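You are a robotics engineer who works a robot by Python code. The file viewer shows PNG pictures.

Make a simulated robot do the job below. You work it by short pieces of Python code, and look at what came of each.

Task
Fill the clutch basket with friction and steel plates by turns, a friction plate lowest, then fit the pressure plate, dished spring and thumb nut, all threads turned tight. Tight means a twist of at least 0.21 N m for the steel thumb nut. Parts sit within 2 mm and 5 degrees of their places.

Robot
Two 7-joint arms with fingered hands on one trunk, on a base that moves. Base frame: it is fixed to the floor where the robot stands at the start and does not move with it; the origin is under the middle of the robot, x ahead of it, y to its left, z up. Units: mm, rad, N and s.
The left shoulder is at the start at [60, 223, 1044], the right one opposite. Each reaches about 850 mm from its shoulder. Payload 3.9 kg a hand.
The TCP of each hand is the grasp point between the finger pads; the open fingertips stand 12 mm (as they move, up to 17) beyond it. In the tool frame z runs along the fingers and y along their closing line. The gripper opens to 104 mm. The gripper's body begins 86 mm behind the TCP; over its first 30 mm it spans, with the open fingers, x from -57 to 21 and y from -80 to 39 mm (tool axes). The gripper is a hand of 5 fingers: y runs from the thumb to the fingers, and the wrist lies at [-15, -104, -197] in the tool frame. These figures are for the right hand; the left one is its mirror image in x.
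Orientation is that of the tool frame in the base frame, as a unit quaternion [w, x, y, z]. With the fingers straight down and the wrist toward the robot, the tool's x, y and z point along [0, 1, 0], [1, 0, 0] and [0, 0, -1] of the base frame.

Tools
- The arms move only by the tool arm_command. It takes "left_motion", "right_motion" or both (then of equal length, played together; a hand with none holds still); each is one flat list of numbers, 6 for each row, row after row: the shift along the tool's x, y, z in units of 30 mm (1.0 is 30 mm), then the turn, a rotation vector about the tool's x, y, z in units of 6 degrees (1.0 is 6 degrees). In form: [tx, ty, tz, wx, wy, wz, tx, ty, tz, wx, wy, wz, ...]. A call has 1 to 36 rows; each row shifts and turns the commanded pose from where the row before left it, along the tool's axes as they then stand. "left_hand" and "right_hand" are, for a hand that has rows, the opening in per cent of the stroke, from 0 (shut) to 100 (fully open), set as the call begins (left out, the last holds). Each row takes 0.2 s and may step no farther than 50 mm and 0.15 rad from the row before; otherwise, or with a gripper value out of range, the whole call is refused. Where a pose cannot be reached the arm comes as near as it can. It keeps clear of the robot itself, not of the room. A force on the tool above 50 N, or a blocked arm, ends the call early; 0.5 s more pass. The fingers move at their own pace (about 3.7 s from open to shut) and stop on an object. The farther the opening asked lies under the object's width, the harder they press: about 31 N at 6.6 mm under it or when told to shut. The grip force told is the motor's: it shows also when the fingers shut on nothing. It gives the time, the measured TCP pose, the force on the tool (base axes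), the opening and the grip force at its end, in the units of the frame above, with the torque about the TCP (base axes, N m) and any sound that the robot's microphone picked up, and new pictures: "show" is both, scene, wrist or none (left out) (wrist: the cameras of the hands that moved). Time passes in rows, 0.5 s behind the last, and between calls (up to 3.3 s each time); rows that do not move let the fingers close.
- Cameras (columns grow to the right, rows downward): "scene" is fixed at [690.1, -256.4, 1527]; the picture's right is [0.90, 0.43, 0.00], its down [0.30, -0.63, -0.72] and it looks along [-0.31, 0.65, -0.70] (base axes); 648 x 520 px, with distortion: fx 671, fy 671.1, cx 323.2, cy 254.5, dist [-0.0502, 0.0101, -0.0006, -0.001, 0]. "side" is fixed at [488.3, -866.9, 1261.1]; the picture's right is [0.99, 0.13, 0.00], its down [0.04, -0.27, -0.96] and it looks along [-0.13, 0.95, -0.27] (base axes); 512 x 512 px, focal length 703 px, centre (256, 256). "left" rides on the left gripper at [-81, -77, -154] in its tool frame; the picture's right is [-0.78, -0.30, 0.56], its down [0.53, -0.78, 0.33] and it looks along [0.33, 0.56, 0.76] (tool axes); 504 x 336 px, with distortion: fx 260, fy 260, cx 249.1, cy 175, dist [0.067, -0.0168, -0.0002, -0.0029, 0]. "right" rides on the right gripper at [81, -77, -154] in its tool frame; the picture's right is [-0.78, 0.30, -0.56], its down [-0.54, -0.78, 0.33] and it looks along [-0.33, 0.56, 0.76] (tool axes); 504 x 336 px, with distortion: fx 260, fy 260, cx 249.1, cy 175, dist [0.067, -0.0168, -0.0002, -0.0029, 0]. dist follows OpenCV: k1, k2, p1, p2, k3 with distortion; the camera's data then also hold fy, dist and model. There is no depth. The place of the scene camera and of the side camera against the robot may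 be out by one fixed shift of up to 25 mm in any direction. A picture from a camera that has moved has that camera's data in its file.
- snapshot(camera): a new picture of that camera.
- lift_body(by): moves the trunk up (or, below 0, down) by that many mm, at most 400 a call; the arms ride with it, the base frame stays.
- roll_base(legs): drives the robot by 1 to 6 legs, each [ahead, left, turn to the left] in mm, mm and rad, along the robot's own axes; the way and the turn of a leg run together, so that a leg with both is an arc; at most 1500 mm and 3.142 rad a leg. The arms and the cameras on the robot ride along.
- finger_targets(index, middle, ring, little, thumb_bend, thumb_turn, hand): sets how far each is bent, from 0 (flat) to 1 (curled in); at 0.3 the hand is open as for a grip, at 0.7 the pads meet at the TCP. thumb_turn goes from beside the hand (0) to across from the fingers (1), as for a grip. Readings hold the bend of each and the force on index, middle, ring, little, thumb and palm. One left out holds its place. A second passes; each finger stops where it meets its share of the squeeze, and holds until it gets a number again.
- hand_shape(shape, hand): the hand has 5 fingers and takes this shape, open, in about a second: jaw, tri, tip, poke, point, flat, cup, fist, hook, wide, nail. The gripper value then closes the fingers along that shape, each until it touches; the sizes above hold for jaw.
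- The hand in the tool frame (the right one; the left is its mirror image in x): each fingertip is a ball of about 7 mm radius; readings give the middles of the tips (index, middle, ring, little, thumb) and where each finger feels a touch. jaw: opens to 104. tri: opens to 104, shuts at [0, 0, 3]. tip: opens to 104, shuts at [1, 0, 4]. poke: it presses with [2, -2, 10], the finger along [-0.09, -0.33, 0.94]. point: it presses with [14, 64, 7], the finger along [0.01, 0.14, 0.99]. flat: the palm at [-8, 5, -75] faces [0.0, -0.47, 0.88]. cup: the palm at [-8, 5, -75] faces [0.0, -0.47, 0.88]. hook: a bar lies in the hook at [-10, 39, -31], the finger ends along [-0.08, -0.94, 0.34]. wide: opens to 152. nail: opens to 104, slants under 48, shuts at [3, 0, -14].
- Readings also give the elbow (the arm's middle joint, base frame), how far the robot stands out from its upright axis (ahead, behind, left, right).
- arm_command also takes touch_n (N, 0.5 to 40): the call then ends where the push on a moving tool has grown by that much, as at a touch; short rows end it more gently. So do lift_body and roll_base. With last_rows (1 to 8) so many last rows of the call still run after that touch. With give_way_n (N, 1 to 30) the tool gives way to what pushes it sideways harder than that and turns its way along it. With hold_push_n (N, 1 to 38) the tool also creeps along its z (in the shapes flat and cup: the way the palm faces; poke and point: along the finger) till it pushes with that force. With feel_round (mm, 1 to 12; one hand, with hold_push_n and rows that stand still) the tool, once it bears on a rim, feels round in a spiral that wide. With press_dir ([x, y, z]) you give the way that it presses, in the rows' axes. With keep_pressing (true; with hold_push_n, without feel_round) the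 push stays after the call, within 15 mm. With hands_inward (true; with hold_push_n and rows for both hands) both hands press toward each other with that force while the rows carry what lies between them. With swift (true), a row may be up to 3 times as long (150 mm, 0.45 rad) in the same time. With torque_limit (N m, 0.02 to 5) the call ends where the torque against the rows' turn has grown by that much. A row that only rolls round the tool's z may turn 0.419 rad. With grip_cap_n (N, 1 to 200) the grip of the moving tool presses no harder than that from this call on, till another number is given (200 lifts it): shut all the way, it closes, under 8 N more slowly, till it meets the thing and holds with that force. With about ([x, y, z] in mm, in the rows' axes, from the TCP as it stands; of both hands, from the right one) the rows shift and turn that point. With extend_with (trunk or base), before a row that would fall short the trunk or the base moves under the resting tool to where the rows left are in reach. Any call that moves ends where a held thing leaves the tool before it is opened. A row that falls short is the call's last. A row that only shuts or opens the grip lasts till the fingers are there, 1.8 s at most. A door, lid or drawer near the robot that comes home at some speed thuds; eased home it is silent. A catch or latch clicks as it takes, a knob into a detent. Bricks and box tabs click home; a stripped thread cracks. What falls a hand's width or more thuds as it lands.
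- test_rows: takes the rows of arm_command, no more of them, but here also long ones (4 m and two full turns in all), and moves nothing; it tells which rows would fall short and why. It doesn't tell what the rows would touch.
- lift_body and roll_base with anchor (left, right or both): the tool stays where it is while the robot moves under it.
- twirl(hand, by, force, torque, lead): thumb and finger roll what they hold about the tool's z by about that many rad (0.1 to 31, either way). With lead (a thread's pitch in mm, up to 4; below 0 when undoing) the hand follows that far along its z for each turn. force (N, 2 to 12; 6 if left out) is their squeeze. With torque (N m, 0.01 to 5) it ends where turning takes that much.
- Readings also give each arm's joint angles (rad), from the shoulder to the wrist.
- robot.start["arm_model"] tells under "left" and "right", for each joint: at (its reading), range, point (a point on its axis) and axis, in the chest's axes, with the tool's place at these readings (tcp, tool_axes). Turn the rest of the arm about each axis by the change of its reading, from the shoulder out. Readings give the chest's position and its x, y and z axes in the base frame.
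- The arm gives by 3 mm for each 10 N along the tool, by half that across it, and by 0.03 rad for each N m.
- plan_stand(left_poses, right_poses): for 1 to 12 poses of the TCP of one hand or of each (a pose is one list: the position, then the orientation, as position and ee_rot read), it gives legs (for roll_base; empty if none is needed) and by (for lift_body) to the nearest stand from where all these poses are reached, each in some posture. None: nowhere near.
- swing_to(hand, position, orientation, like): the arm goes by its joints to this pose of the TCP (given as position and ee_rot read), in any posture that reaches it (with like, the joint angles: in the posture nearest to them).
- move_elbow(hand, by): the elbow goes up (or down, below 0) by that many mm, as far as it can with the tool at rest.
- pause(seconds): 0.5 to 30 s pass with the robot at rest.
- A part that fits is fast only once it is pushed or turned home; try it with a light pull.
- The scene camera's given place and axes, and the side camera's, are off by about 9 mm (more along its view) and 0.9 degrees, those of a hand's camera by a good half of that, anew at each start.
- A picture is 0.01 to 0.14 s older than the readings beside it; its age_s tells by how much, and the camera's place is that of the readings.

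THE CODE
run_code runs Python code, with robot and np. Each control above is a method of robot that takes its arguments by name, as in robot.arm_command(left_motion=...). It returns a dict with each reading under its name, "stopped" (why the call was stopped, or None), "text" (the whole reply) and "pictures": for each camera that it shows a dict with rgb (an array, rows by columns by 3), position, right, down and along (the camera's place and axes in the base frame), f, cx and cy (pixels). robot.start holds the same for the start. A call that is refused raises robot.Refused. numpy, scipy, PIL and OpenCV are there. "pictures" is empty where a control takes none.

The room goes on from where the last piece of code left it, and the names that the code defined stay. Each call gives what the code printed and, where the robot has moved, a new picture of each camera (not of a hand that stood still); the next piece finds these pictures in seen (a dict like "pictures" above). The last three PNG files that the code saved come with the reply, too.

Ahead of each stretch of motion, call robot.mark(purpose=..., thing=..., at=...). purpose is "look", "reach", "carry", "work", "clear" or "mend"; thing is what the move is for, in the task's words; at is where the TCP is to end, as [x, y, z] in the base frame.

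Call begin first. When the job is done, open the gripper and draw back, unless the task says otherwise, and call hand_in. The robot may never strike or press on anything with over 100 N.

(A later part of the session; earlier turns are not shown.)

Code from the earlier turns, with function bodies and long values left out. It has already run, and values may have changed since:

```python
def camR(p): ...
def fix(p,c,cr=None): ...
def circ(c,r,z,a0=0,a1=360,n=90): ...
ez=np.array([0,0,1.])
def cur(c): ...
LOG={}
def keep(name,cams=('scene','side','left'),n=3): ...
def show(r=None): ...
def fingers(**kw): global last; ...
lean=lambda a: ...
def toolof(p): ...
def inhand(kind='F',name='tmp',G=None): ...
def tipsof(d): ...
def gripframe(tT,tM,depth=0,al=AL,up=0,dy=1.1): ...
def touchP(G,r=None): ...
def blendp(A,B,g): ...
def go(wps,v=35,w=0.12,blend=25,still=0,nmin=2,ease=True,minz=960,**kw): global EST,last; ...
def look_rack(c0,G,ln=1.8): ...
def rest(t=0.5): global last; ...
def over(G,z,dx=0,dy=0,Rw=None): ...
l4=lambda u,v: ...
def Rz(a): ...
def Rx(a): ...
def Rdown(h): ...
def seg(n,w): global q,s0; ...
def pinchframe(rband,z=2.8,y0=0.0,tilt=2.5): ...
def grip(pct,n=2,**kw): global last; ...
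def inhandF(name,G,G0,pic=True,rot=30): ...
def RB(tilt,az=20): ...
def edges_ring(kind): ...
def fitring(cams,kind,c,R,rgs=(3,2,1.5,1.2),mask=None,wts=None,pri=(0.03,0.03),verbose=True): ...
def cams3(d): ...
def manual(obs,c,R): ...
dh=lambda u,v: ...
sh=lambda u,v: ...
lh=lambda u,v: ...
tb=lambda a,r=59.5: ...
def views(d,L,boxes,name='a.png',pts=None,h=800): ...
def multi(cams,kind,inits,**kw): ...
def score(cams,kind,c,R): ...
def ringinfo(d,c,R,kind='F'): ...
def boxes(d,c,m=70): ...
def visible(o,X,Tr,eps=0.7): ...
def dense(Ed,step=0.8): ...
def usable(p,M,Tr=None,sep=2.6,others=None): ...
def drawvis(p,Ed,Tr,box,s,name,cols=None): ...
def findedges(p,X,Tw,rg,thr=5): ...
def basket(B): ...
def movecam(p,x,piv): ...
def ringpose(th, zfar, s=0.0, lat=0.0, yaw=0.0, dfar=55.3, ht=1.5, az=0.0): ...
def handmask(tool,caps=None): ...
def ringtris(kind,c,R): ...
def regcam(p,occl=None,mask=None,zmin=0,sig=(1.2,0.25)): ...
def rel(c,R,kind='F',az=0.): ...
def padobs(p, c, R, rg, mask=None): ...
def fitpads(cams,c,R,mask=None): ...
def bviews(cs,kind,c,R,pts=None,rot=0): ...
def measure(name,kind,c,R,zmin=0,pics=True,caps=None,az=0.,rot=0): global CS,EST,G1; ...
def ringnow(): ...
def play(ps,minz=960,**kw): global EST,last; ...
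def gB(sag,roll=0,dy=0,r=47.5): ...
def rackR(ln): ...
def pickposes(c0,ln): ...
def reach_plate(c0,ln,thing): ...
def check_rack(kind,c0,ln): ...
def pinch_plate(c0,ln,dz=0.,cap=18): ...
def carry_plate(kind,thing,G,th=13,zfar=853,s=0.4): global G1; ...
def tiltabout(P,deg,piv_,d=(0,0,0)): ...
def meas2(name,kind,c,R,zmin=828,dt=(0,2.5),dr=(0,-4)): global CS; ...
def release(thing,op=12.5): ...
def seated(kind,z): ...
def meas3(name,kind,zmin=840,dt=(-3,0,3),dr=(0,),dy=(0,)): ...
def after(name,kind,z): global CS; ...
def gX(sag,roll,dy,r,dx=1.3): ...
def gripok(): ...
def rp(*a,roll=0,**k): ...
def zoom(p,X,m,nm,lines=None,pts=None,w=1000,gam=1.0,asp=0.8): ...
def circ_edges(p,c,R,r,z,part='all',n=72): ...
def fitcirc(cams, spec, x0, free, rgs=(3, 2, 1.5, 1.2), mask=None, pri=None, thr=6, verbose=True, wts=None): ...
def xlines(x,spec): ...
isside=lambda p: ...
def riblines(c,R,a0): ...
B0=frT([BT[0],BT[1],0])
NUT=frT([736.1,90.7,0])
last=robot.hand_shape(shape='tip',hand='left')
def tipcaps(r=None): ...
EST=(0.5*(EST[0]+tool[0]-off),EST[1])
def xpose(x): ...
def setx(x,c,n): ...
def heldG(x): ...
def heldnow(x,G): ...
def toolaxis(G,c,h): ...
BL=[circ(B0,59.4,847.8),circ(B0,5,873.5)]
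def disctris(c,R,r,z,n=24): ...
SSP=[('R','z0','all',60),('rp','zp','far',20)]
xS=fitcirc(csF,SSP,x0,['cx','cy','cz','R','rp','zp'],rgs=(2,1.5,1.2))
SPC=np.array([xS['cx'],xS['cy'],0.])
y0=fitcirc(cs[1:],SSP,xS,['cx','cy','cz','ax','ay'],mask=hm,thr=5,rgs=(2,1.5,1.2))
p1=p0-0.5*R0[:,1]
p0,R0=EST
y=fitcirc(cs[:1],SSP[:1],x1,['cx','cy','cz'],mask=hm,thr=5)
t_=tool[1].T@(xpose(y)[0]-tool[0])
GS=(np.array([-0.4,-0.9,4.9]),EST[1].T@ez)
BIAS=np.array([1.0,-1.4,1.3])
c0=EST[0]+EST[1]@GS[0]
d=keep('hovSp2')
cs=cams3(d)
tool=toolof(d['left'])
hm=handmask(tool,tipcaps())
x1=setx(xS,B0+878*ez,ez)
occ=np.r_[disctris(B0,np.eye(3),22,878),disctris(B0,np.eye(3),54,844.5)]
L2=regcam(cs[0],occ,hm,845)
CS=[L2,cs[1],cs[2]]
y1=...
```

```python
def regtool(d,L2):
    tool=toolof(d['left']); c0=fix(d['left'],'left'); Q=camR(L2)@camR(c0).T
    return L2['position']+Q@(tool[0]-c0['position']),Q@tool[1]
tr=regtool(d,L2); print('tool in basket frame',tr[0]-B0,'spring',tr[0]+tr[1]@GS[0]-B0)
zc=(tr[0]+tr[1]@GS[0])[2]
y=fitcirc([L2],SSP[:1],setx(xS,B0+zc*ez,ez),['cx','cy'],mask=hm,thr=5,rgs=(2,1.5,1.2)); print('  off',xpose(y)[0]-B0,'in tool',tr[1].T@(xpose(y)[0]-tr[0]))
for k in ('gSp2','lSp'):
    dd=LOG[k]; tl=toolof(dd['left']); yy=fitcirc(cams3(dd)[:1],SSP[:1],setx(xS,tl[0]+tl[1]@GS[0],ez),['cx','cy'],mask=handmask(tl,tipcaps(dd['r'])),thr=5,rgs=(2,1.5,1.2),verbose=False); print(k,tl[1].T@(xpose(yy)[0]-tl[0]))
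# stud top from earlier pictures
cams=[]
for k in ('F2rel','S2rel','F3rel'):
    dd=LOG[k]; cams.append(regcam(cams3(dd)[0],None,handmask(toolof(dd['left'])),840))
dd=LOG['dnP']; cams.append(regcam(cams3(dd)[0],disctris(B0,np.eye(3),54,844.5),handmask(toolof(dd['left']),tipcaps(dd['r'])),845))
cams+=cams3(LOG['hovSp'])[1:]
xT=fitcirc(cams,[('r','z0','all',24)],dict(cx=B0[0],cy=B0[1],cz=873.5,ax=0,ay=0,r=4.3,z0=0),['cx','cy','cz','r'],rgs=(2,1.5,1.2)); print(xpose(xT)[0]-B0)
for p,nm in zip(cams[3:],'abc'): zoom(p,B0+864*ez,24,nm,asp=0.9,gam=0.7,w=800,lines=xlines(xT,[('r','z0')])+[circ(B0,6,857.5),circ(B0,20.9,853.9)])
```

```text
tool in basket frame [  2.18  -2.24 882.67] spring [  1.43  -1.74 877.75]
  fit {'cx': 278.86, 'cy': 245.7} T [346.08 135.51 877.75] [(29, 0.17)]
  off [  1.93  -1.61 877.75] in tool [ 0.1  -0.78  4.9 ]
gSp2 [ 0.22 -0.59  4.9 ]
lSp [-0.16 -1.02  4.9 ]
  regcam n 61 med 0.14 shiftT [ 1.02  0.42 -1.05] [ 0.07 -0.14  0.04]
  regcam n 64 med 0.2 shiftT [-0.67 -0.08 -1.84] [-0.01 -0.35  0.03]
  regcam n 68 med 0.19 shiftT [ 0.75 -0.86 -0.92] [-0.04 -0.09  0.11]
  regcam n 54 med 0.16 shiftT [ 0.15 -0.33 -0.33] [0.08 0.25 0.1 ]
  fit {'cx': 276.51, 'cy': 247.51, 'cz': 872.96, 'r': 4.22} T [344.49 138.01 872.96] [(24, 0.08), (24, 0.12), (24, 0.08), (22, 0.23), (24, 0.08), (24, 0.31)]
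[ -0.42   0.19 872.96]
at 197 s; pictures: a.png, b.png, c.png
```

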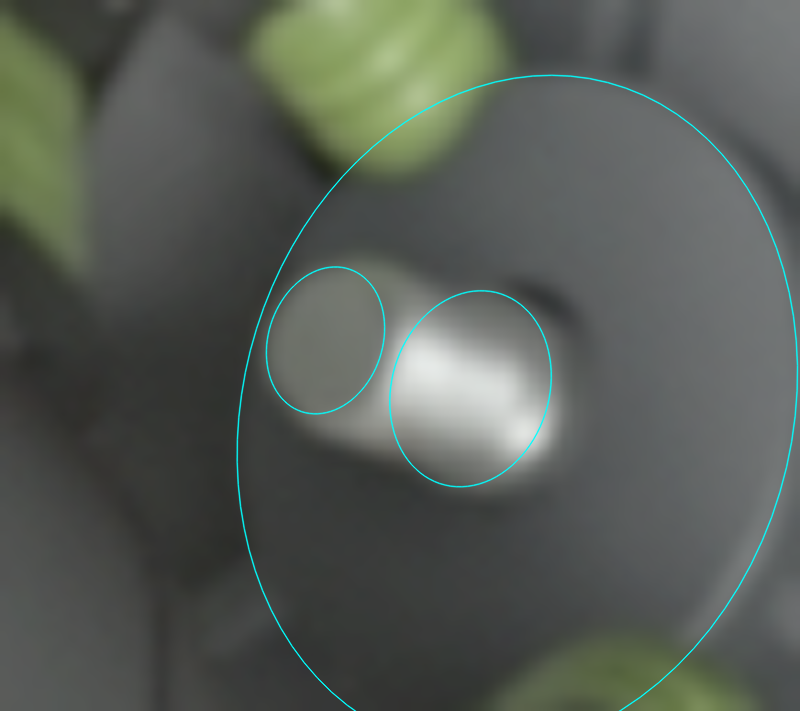

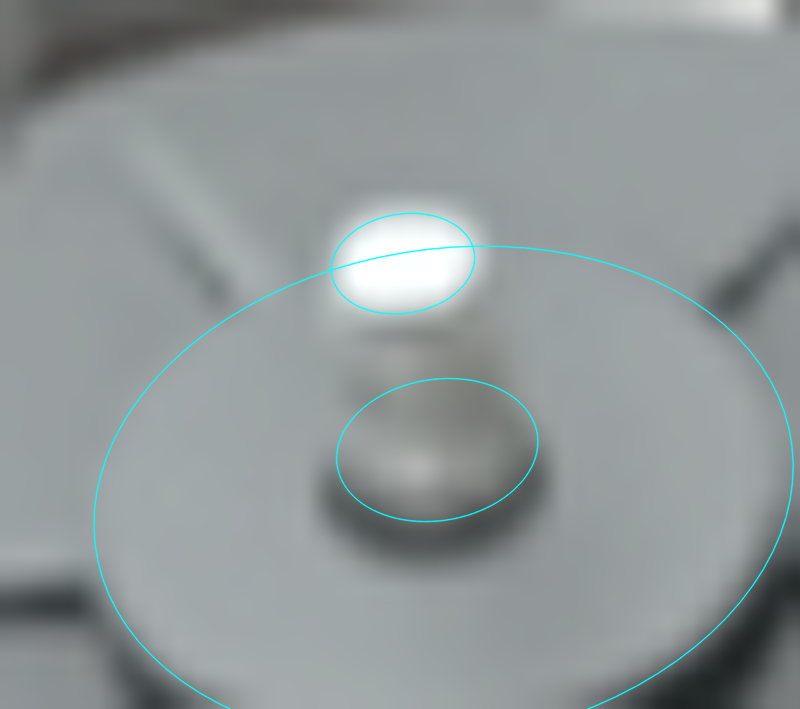

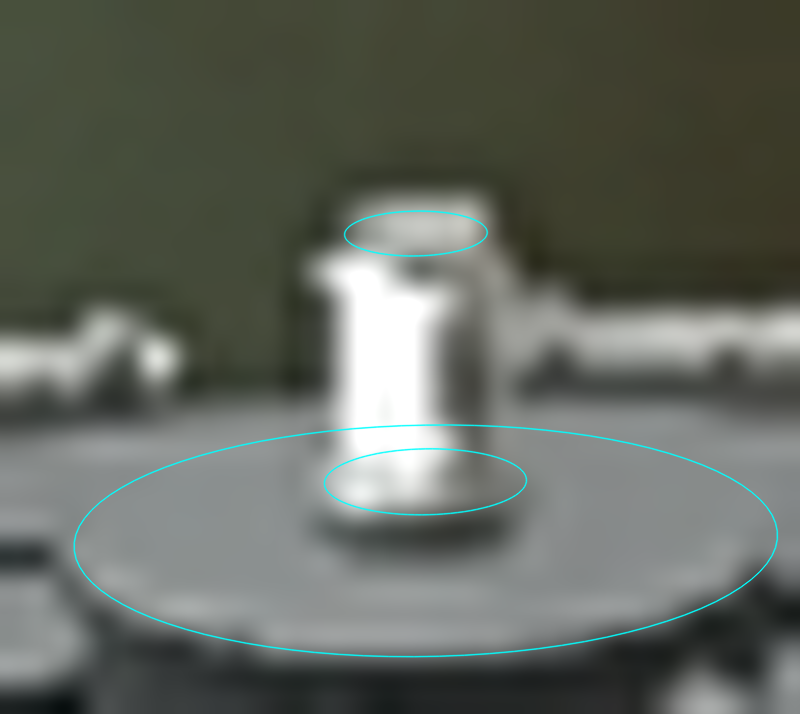

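```python
ST=B0+[-0.35,0.15,0]
p0,R0=EST; p1=p0+[-1.85,1.65,0]; dzS=877.8-p0[2]
zs=[877,875.5,873.5,870.5,866.5,862.5,859,856.8,855.5,854.8]
play([(np.r_[p1[:2],z-dzS],R0) for z in zs],touch_n=2)
d=keep('dnSp'); cs=cams3(d); tool=toolof(d['left']); hm=handmask(tool,tipcaps()); print(last['left_fingertips'])
L2=regcam(cs[0],disctris(B0,np.eye(3),54,844.5),hm,845); CS=[L2,cs[1],cs[2]]; tr=regtool(d,L2); cS=tr[0]+tr[1]@GS[0]; print('spring',cS-ST)
for p,nm,a in zip(CS,'abc',(0.9,0.9,0.7)): zoom(p,B0+860*ez,44,nm,asp=a,gam=0.7,lines=xlines(setx(xS,cS,ez),SSP[:1]),pts=tipsof(d))
```

```text
t 199.7 stop stopped in row 10 (left hand): the force on the tool changed by as much as was asked; the commanded pose now lies on the row's line, as far along as the tool got | p [276.  246.4 861.3] T [343.63 137.14 861.3 ] F [0.0, -0.5, 0.6]  M [0.01, -0.02, -0.01] w 31.9 ff [4.5, 0.0, 0.1, 0.0, 3.8, 0.0]
   >> left_touch: [[1.3, 18.2, 5.0], -, -, -, [-0.1, -18.9, 2.9]]
   >> stopped in row 10 (left hand): the force on the tool changed by as much as was asked; the commanded pose now lies on the row's line, as far along as the tool got
   rows 10 errT [-1.08 -0.06  0.29] [-0.1   0.08 -0.24] q [ 0.93  1.53 -1.45  2.33  1.39 -0.56 -0.35] elbow [45.1, 548.1, 1176.4]
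[[-0.1, 23.4, 4.7], [8.6, -3.3, -57.2], [24.9, -5.0, -64.1], [36.7, -5.9, -69.7], [0.4, -24.6, 3.0]]
  regcam n 55 med 0.1 shiftT [-0.53  0.09 -1.71] [-0.02  0.07 -0.05]
spring [ -1.26   0.02 856.98]
at 200 s; pictures: scene, left, side, a.png, b.png, c.png
```

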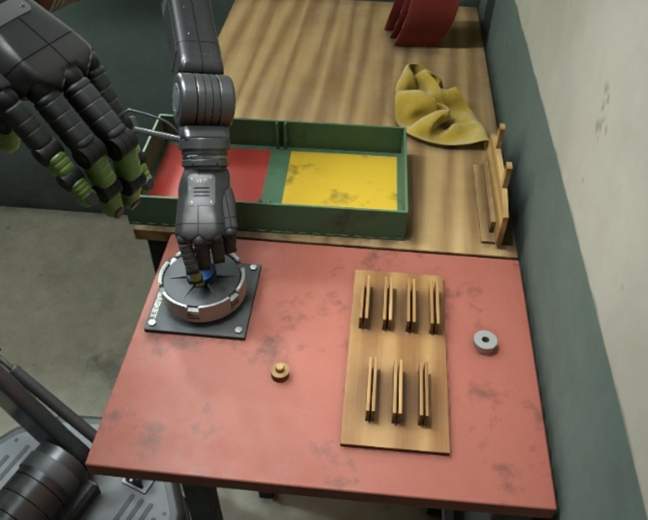

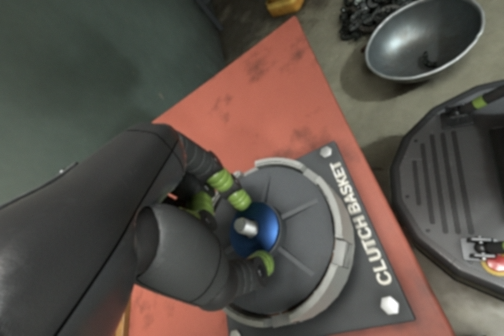

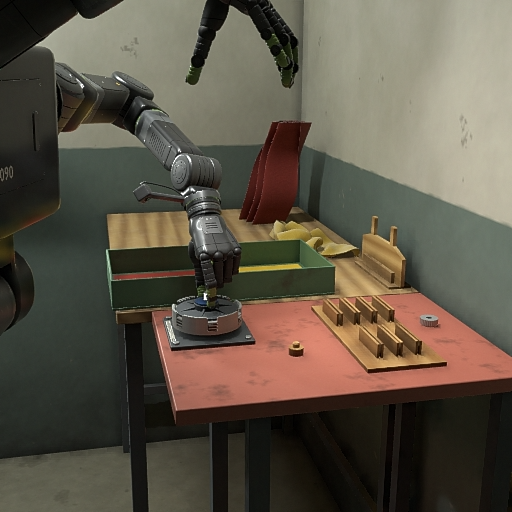

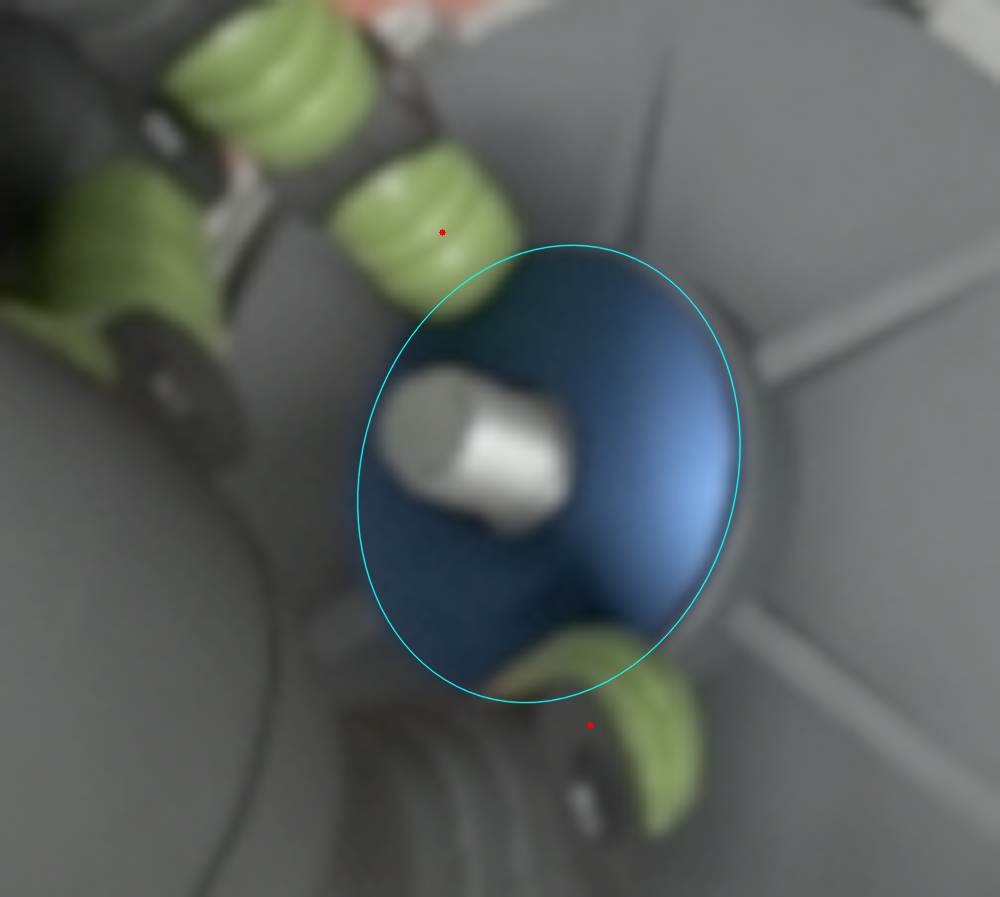

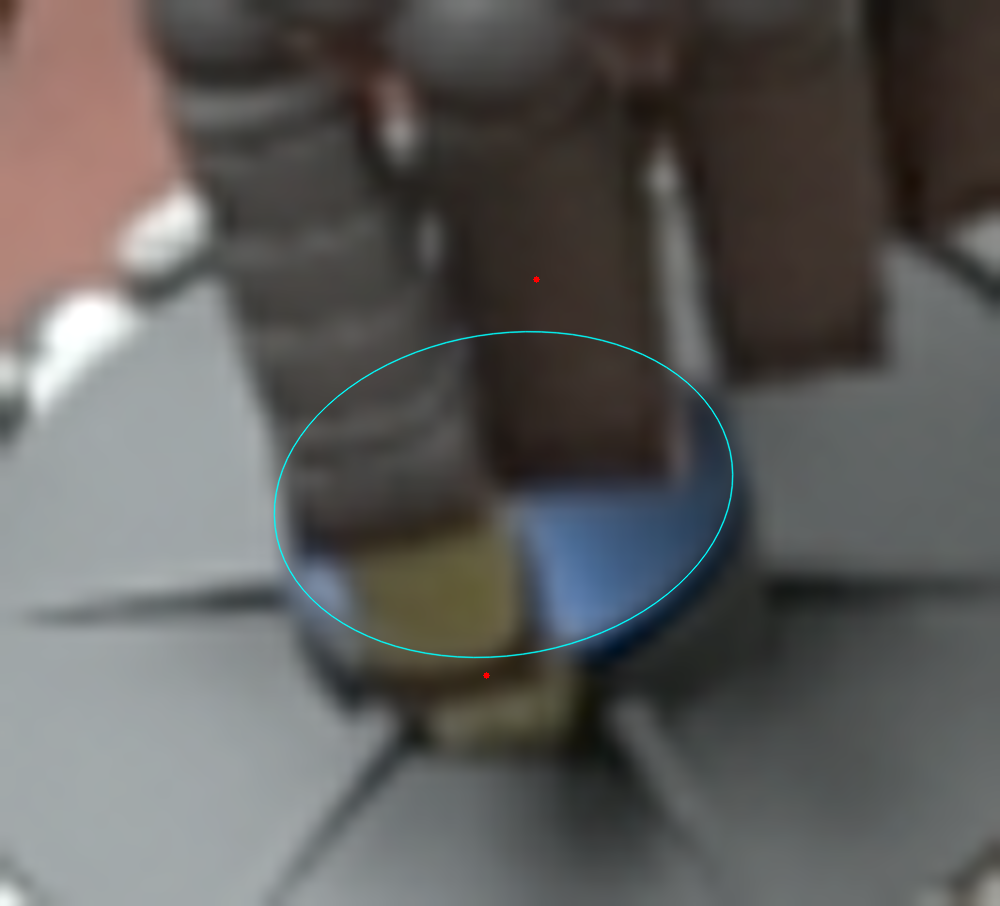

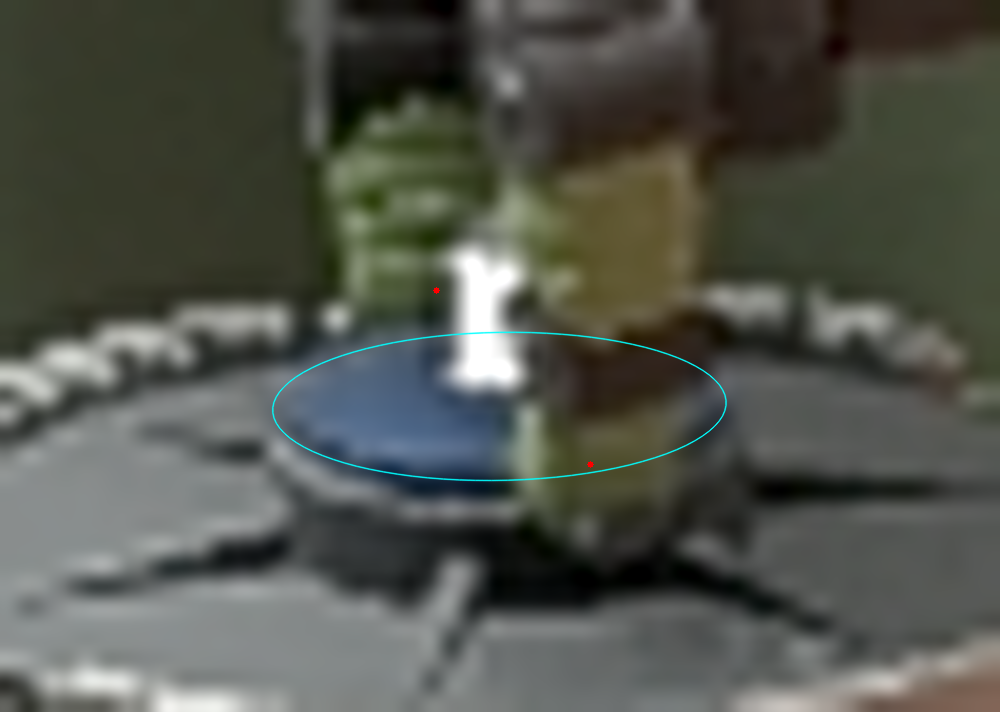

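```python
SN=[('R','z0','all',48),('rh','z0','all',20)]
x0=dict(cx=NUT[0],cy=NUT[1],cz=815,ax=0,ay=0,R=16.3,z0=0,rh=5.2,zl=-14)
csF=cams3(LOG['dnSp'])[1:]
xN=fitcirc(csF,SN,x0,['cx','cy','cz','R','rh'],rgs=(2,1.5,1.2))
for k in ('atF4','F4pinch','F3pinch'):
    y=fitcirc(cams3(LOG[k])[:1]+csF,SN,xN,['cx','cy','cz','R','rh'],rgs=(2,1.5,1.2))
    y=fitcirc(cams3(LOG[k])[:1],SN,xN,['cx','cy','R','rh'],rgs=(3,2,1.5,1.2))
xN['zl']=800.4-xN['cz']
for p,nm,a in zip([cams3(LOG['F4pinch'])[0]]+csF,'abc',(1,1,0.8)): zoom(p,NUT+808*ez,32,nm,asp=a,gam=0.7,w=800,lines=xlines(xN,SN+[('R','zl')]))
for h in (20,0,-20,-40):
    q=np.array(last['left_joint angles']); s0=EST; Rh=Rdown(h); print('heading',h)
    seg(' nut',[(B0+895*ez,EST[1]),(NUT+[-30,-7,885],Rh),(NUT+812*ez,Rh)])
```

```text
fit {'cx': 660.59, 'cy': 338.83, 'cz': 813.57, 'R': 15.79, 'rh': 4.76} T [736.64  92.47 813.57] [(68, 0.07), (68, 0.17)]
  fit {'cx': 660.9, 'cy': 339.73, 'cz': 813.28, 'R': 15.87, 'rh': 4.87} T [737.24  93.2  813.28] [(68, 0.18), (68, 0.31), (68, 0.18)]
  fit {'cx': 660.91, 'cy': 339.86, 'R': 15.96, 'rh': 4.93} T [737.29  93.32 813.57] [(68, 0.07)]
  fit {'cx': 660.92, 'cy': 339.01, 'cz': 813.65, 'R': 15.79, 'rh': 4.71} T [737.    92.52 813.65] [(68, 0.7), (68, 0.18), (68, 0.19)]
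  fit {'cx': 661.99, 'cy': 339.67, 'R': 16.01, 'rh': 4.92} T [738.24  92.77 813.57] [(68, 0.07)]
  fit {'cx': 660.74, 'cy': 339.35, 'cz': 813.41, 'R': 15.76, 'rh': 4.71} T [736.95  92.9  813.41] [(64, 0.94), (68, 0.16), (68, 0.17)]
  fit {'cx': 661.76, 'cy': 340.66, 'R': 15.92, 'rh': 4.79} T [738.36  93.78 813.57] [(68, 0.07)]
heading 20
 nut 19 [ 1.14  0.6  -1.28  0.97  0.74 -0.92  0.91] minz 1076.0 margin 0.15 err 0.0 [ 270.04  392.74 1075.94]
heading 0
 nut 17 [ 1.15  0.65 -1.29  0.93  1.05 -0.75  0.38] minz 1081.0 margin 0.16 err 0.0 [ 264.13  404.77 1081.42]
heading -20
 nut 17 [ 1.16  0.62 -1.25  0.76  1.5  -0.73 -0.34] minz 1083.0 margin 0.16 err 0.1 [ 270.65  396.67 1083.18]
heading -40
 nut 17 [ 1.23  0.44 -1.17  0.3   1.84 -0.96 -1.12] minz 1093.0 margin 0.16 err 0.2 [ 302.74  344.7  1092.65]
at 200 s; pictures: a.png, b.png, c.png
```

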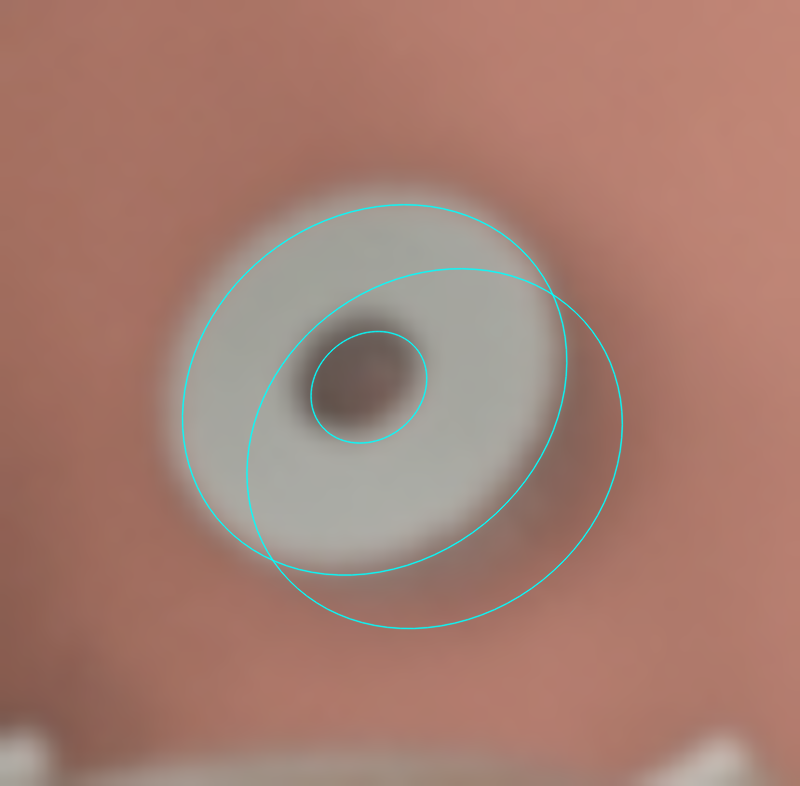

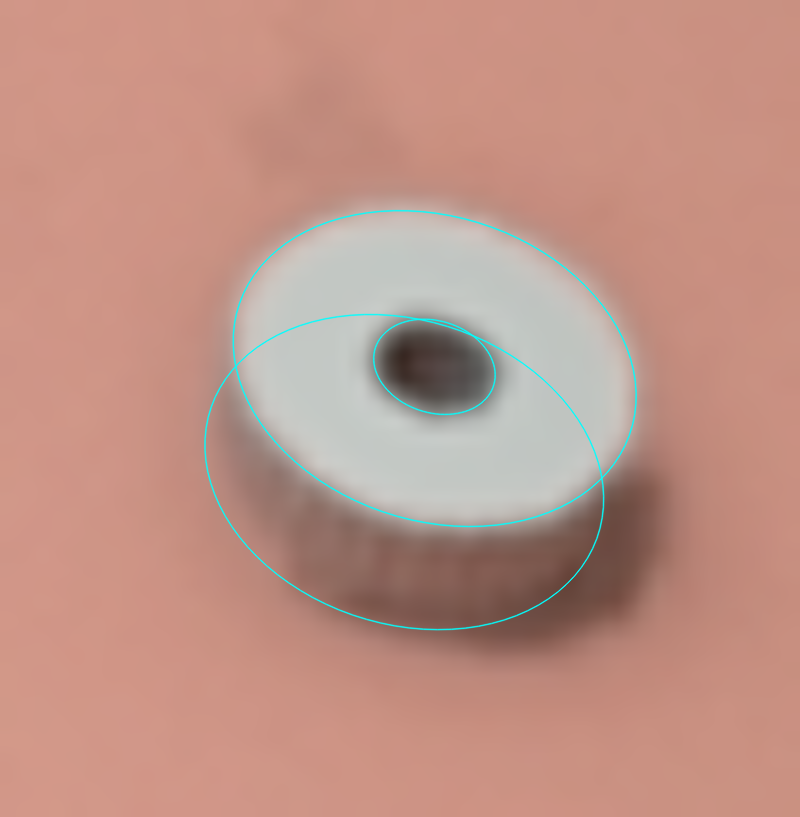

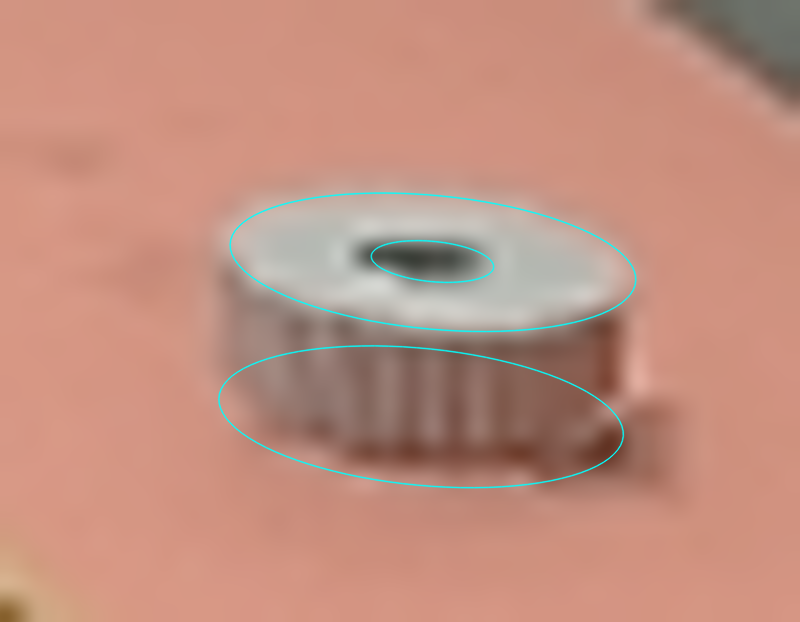

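```python
NC=np.array([661.2,339.5,0.]); Rn=Rdown(12)@Rx(-1.3)
p0,R0=EST
robot.mark(purpose='clear',thing='dished spring',at=[float(p0[0]),float(p0[1]),893.])
play([(p0+k*ez,R0) for k in (0,0,0.5,4,15,30)],left_hand=43)
robot.mark(purpose='reach',thing='thumb nut',at=[float(NC[0]),float(NC[1]),813.])
go([(np.array([380,272,897.]),Rdown(-38)),(NC+[-22,-5,882],Rdown(9)),(NC+[0,0,850],Rn),(NC+829*ez,Rn)],v=40,w=0.14,blend=25)
d=keep('hovN'); cs=cams3(d); tool=toolof(d['left']); hm=handmask(tool,tipcaps()); print(last['left_fingertips'])
y0=fitcirc(cs[1:],SN,xN,['cx','cy','cz'],mask=hm,thr=5,rgs=(2,1.5,1.2))
xN2=dict(xN,R=15.96,rh=4.9)
y=fitcirc(cs[:1],SN,xN2,['cx','cy'],mask=hm,thr=5); print('in tool',tool[1].T@(xpose(y)[0]-tool[0]),tool[0])
y=fitcirc(cs[:1],SN,xN2,['cx','cy','cz'],mask=hm,thr=5); print('in tool',tool[1].T@(xpose(y)[0]-tool[0]),tool[0])
xSB=fitcirc(cs[1:],SSP[:1],setx(xS,ST+854.6*ez,ez),['cx','cy','cz','ax','ay'],thr=4,rgs=(1.5,1.2)); print(xpose(xSB)[0]-ST)
zoom(cs[0],NC+820*ez,48,'a',asp=0.9,gam=0.7,lines=xlines(xN,SN),pts=tipsof(d))
for p,nm,a in zip(cs[1:],'bc',(0.85,0.6)): zoom(p,B0+848*ez,68,nm,asp=a,gam=0.8)
```

```text
t 202.2 stop None | p [277.5 245.7 891.6] T [344.8  135.97 891.6 ] F [0.4, -0.4, -0.2]  M [0.01, 0.02, 0.0] w 44.1 ff [0.0, 0.0, 0.1, 0.1, 0.0, 0.0]
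   rows 6 errT [ 1.17 -1.17  0.3 ] [0. 0. 0.] q [ 0.97  1.56 -1.39  2.38  1.47 -0.63 -0.36] elbow [38.6, 553.1, 1186.4]
t 206.2 stop None | p [661.6 341.3 830.4] T [738.43  94.44 830.4 ] F [-0.2, -0.2, -0.2]  M [-0.01, 0.02, 0.02] w 44.1 ff [0.0, 0.0, 0.0, 0.0, 0.0, 0.0]
   rows 14 errT [0.99 1.55 1.4 ] [ 0.14 -0.21  0.09] q [ 1.14  0.67 -1.26  1.05  0.8  -0.87  0.76] elbow [260.8, 415.3, 1082.6] pred [ 262.  409. 1083.]
[[0.4, 28.3, 4.0], [9.1, -2.9, -47.5], [25.5, -7.0, -54.5], [36.5, -7.9, -62.0], [1.4, -29.7, 3.0]]
  fit {'cx': 660.58, 'cy': 338.8, 'cz': 813.57} T [736.61  92.43 813.57] [(68, 0.08), (68, 0.17)]
  fit {'cx': 661.08, 'cy': 339.99} T [737.49  93.38 813.57] [(60, 0.07)]
in tool [-2.05 -0.46 18.43] [660.7  341.88 832.03]
  fit {'cx': 661.25, 'cy': 340.24, 'cz': 813.12} T [737.74  93.56 813.12] [(60, 0.07)]
in tool [-1.85 -0.25 18.9 ] [660.7  341.88 832.03]
  fit {'cx': 275.77, 'cy': 247.99, 'cz': 855.61, 'ax': 1.29, 'ay': 0.6} T [343.96 138.71 855.61] [(58, 0.19), (58, 0.2)]
[ -0.81   0.52 855.61]
at 206 s; pictures: scene, left, side, a.png, b.png, c.png
```

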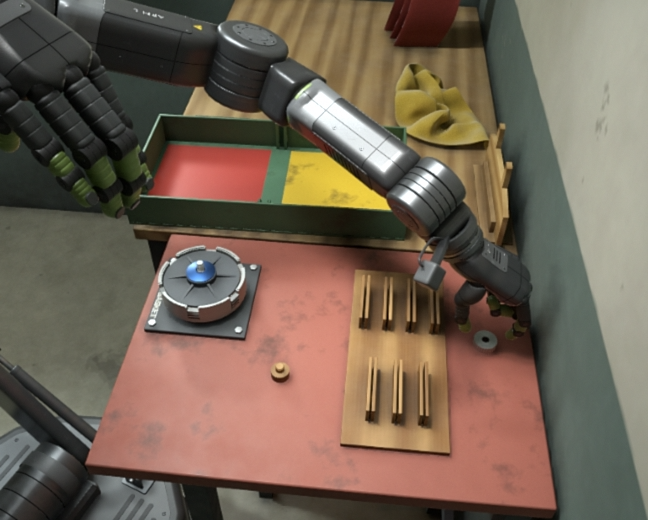

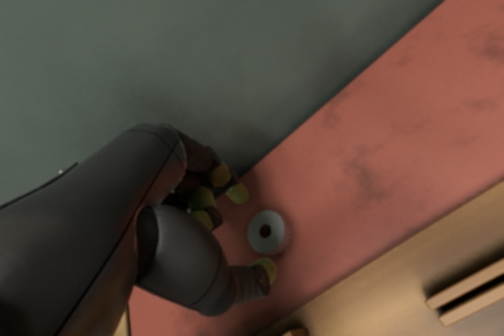

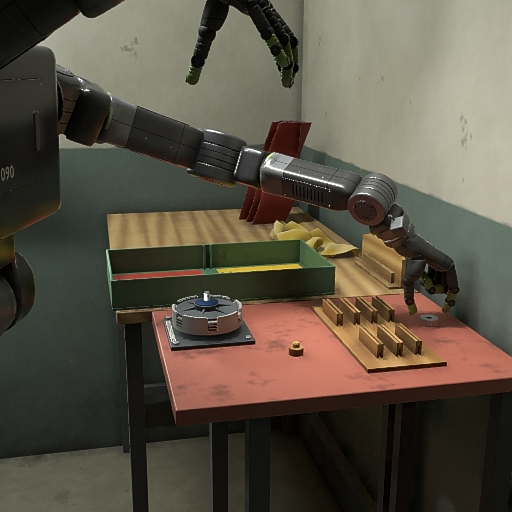

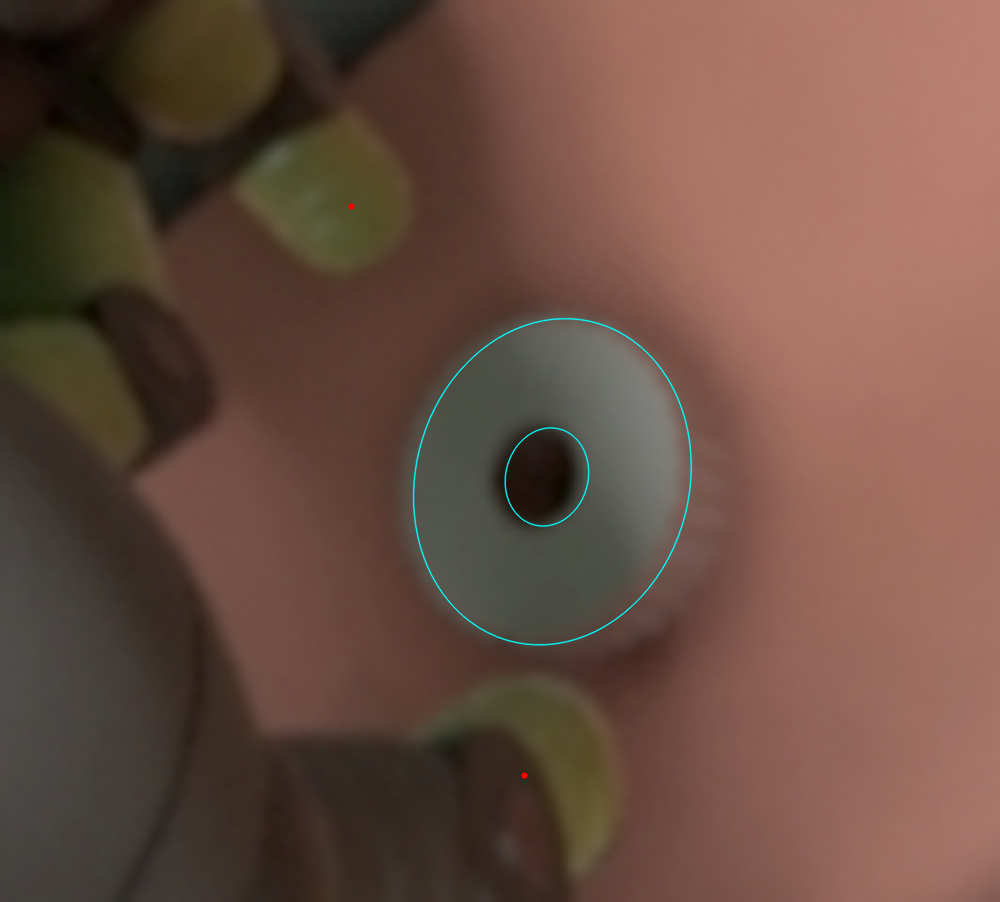

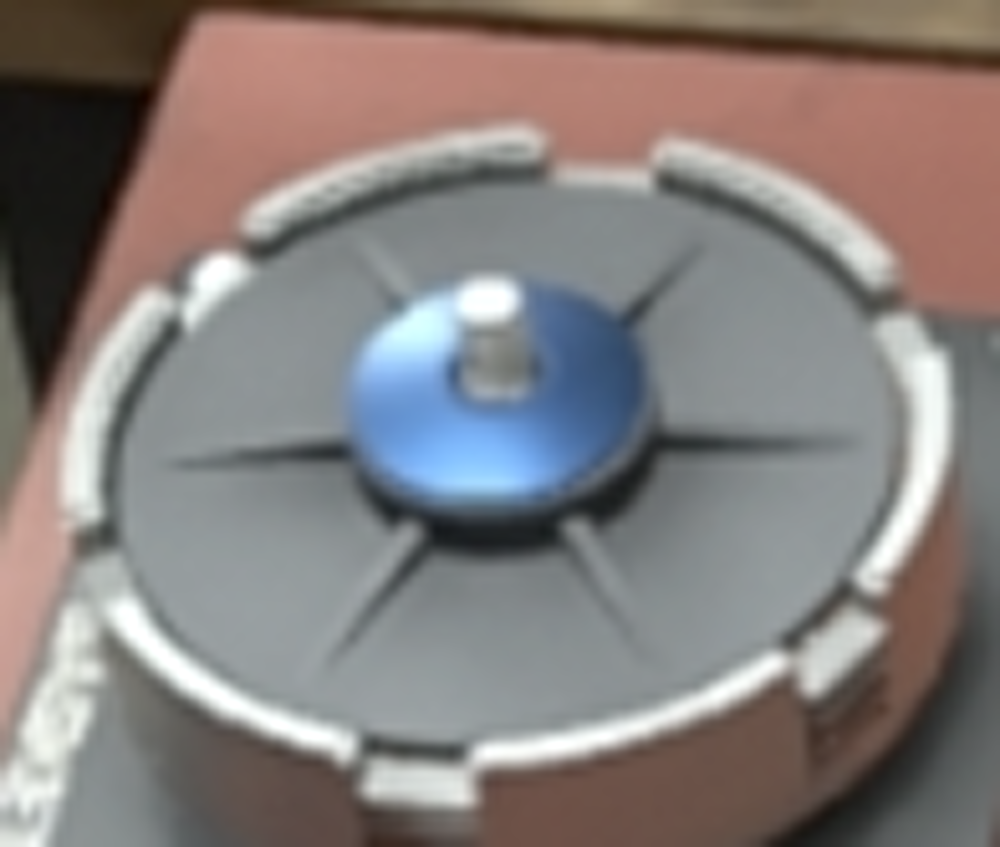

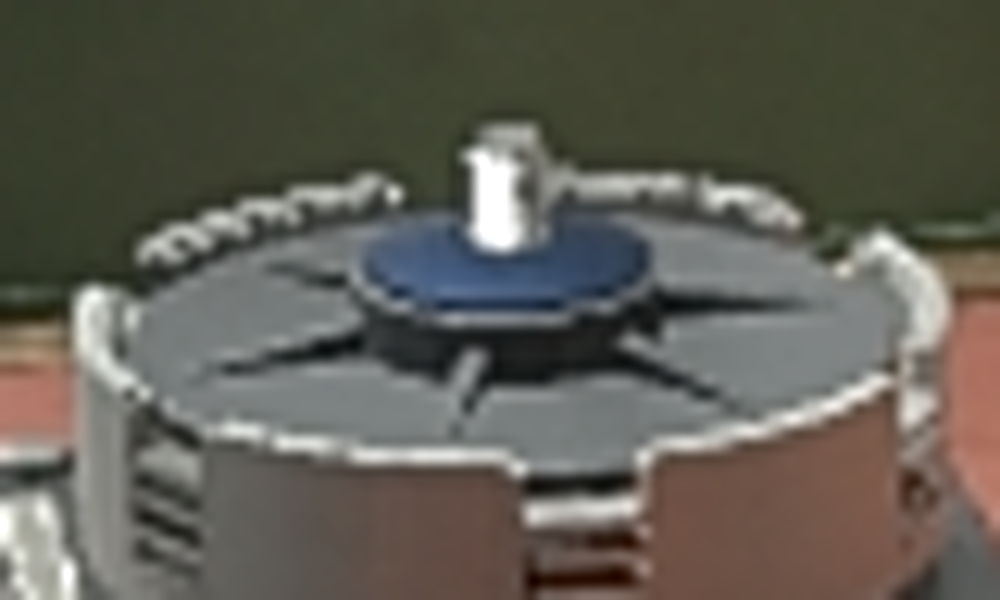

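```python
rel_=xpose(y)[0]-tool[0]; Rn=Rdown(12); p1=EST[0]+rel_-Rn@[-0.1,-0.6,0]; print(p1)
ps=[blendp(EST,(p1+5*ez,Rn),g_) for g_ in (0.3,0.66,1)]+[(p1+k*ez,Rn) for k in (2.5,1.2,0.4,-0.3)]
play(ps,touch_n=1.5)
d=keep('atN'); cs=cams3(d); tool=toolof(d['left']); hm=handmask(tool,tipcaps())
y=fitcirc(cs[:1],SN,xN2,['cx','cy','cz'],mask=hm,thr=5); t_=tool[1].T@(xpose(y)[0]-tool[0]); print('in tool',t_,tool[0])
if np.abs(t_-[-0.1,-0.6,0]).max()<1.6:
    grip(0,3,grip_cap_n=10)
    d=keep('gN'); cs=cams3(d); tool=toolof(d['left']); hm=handmask(tool,tipcaps())
    y=fitcirc(cs[:1],SN,xN2,['cx','cy','cz'],mask=hm,thr=5); print('in tool',tool[1].T@(xpose(y)[0]-tool[0]),tool[0])
y0=fitcirc(cs[1:],SN,xN,['cx','cy','cz','ax','ay'],mask=hm,thr=5,rgs=(2,1.5,1.2))
for p,nm,a in zip(cs,'abc',(0.9,0.9,0.7)): zoom(p,NC+814*ez,44,nm,asp=a,gam=0.6,lines=xlines(y0,SN),pts=tipsof(d))
```

```text
[662.48 338.8  810.65]
t 208.1 stop None | p [662.8 341.2 812.1] T [739.53  93.93 812.1 ] F [0.4, 0.7, 0.7]  M [0.01, 0.06, -0.03] w 44.1 ff [0.2, 0.1, 0.0, 0.0, 0.2, 0.0]
   rows 7 errT [1.12 2.14 1.75] [ 0.37 -0.18  0.02] q [ 1.13  0.63 -1.26  0.97  0.81 -0.85  0.72] elbow [266.8, 400.2, 1074.5]
  fit {'cx': 661.65, 'cy': 340.21, 'cz': 812.95} T [738.11  93.4  812.95] [(57, 0.17)]
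in tool [-0.21 -1.4  -0.04] [662.98 340.71 812.92]
t 210.1 stop None | p [662.8 341.3 812.1] T [739.56  94.03 812.1 ] F [0.6, 0.0, 0.3] [0.07, 0.02, 0.91] M [0.0, -0.02, 0.04] w 26.8 ff [5.5, 0.1, 0.1, 0.0, 5.8, 0.1]
   >> left_touch: [[-0.7, 14.8, 3.7], -, -, -, [-2.9, -18.4, 4.0]]
   tips [[-0.4, 19.1, 2.8], [8.0, -2.5, -56.4], [25.0, -4.8, -63.5], [35.8, -7.5, -68.1], [-0.5, -22.1, 2.3]] grip 4.2
  fit {'cx': 663.47, 'cy': 339.42, 'cz': 813.51} T [739.54  92.03 813.51] [(46, 0.18)]
in tool [-1.46  0.18 -0.54] [662.98 340.81 812.98]
  fit {'cx': 662.65, 'cy': 338.02, 'cz': 813.83, 'ax': 0.39, 'ay': 0.05} T [738.3   90.99 813.83] [(51, 0.17), (52, 0.1)]
at 210 s; pictures: scene, left, side, a.png, b.png, c.png
```

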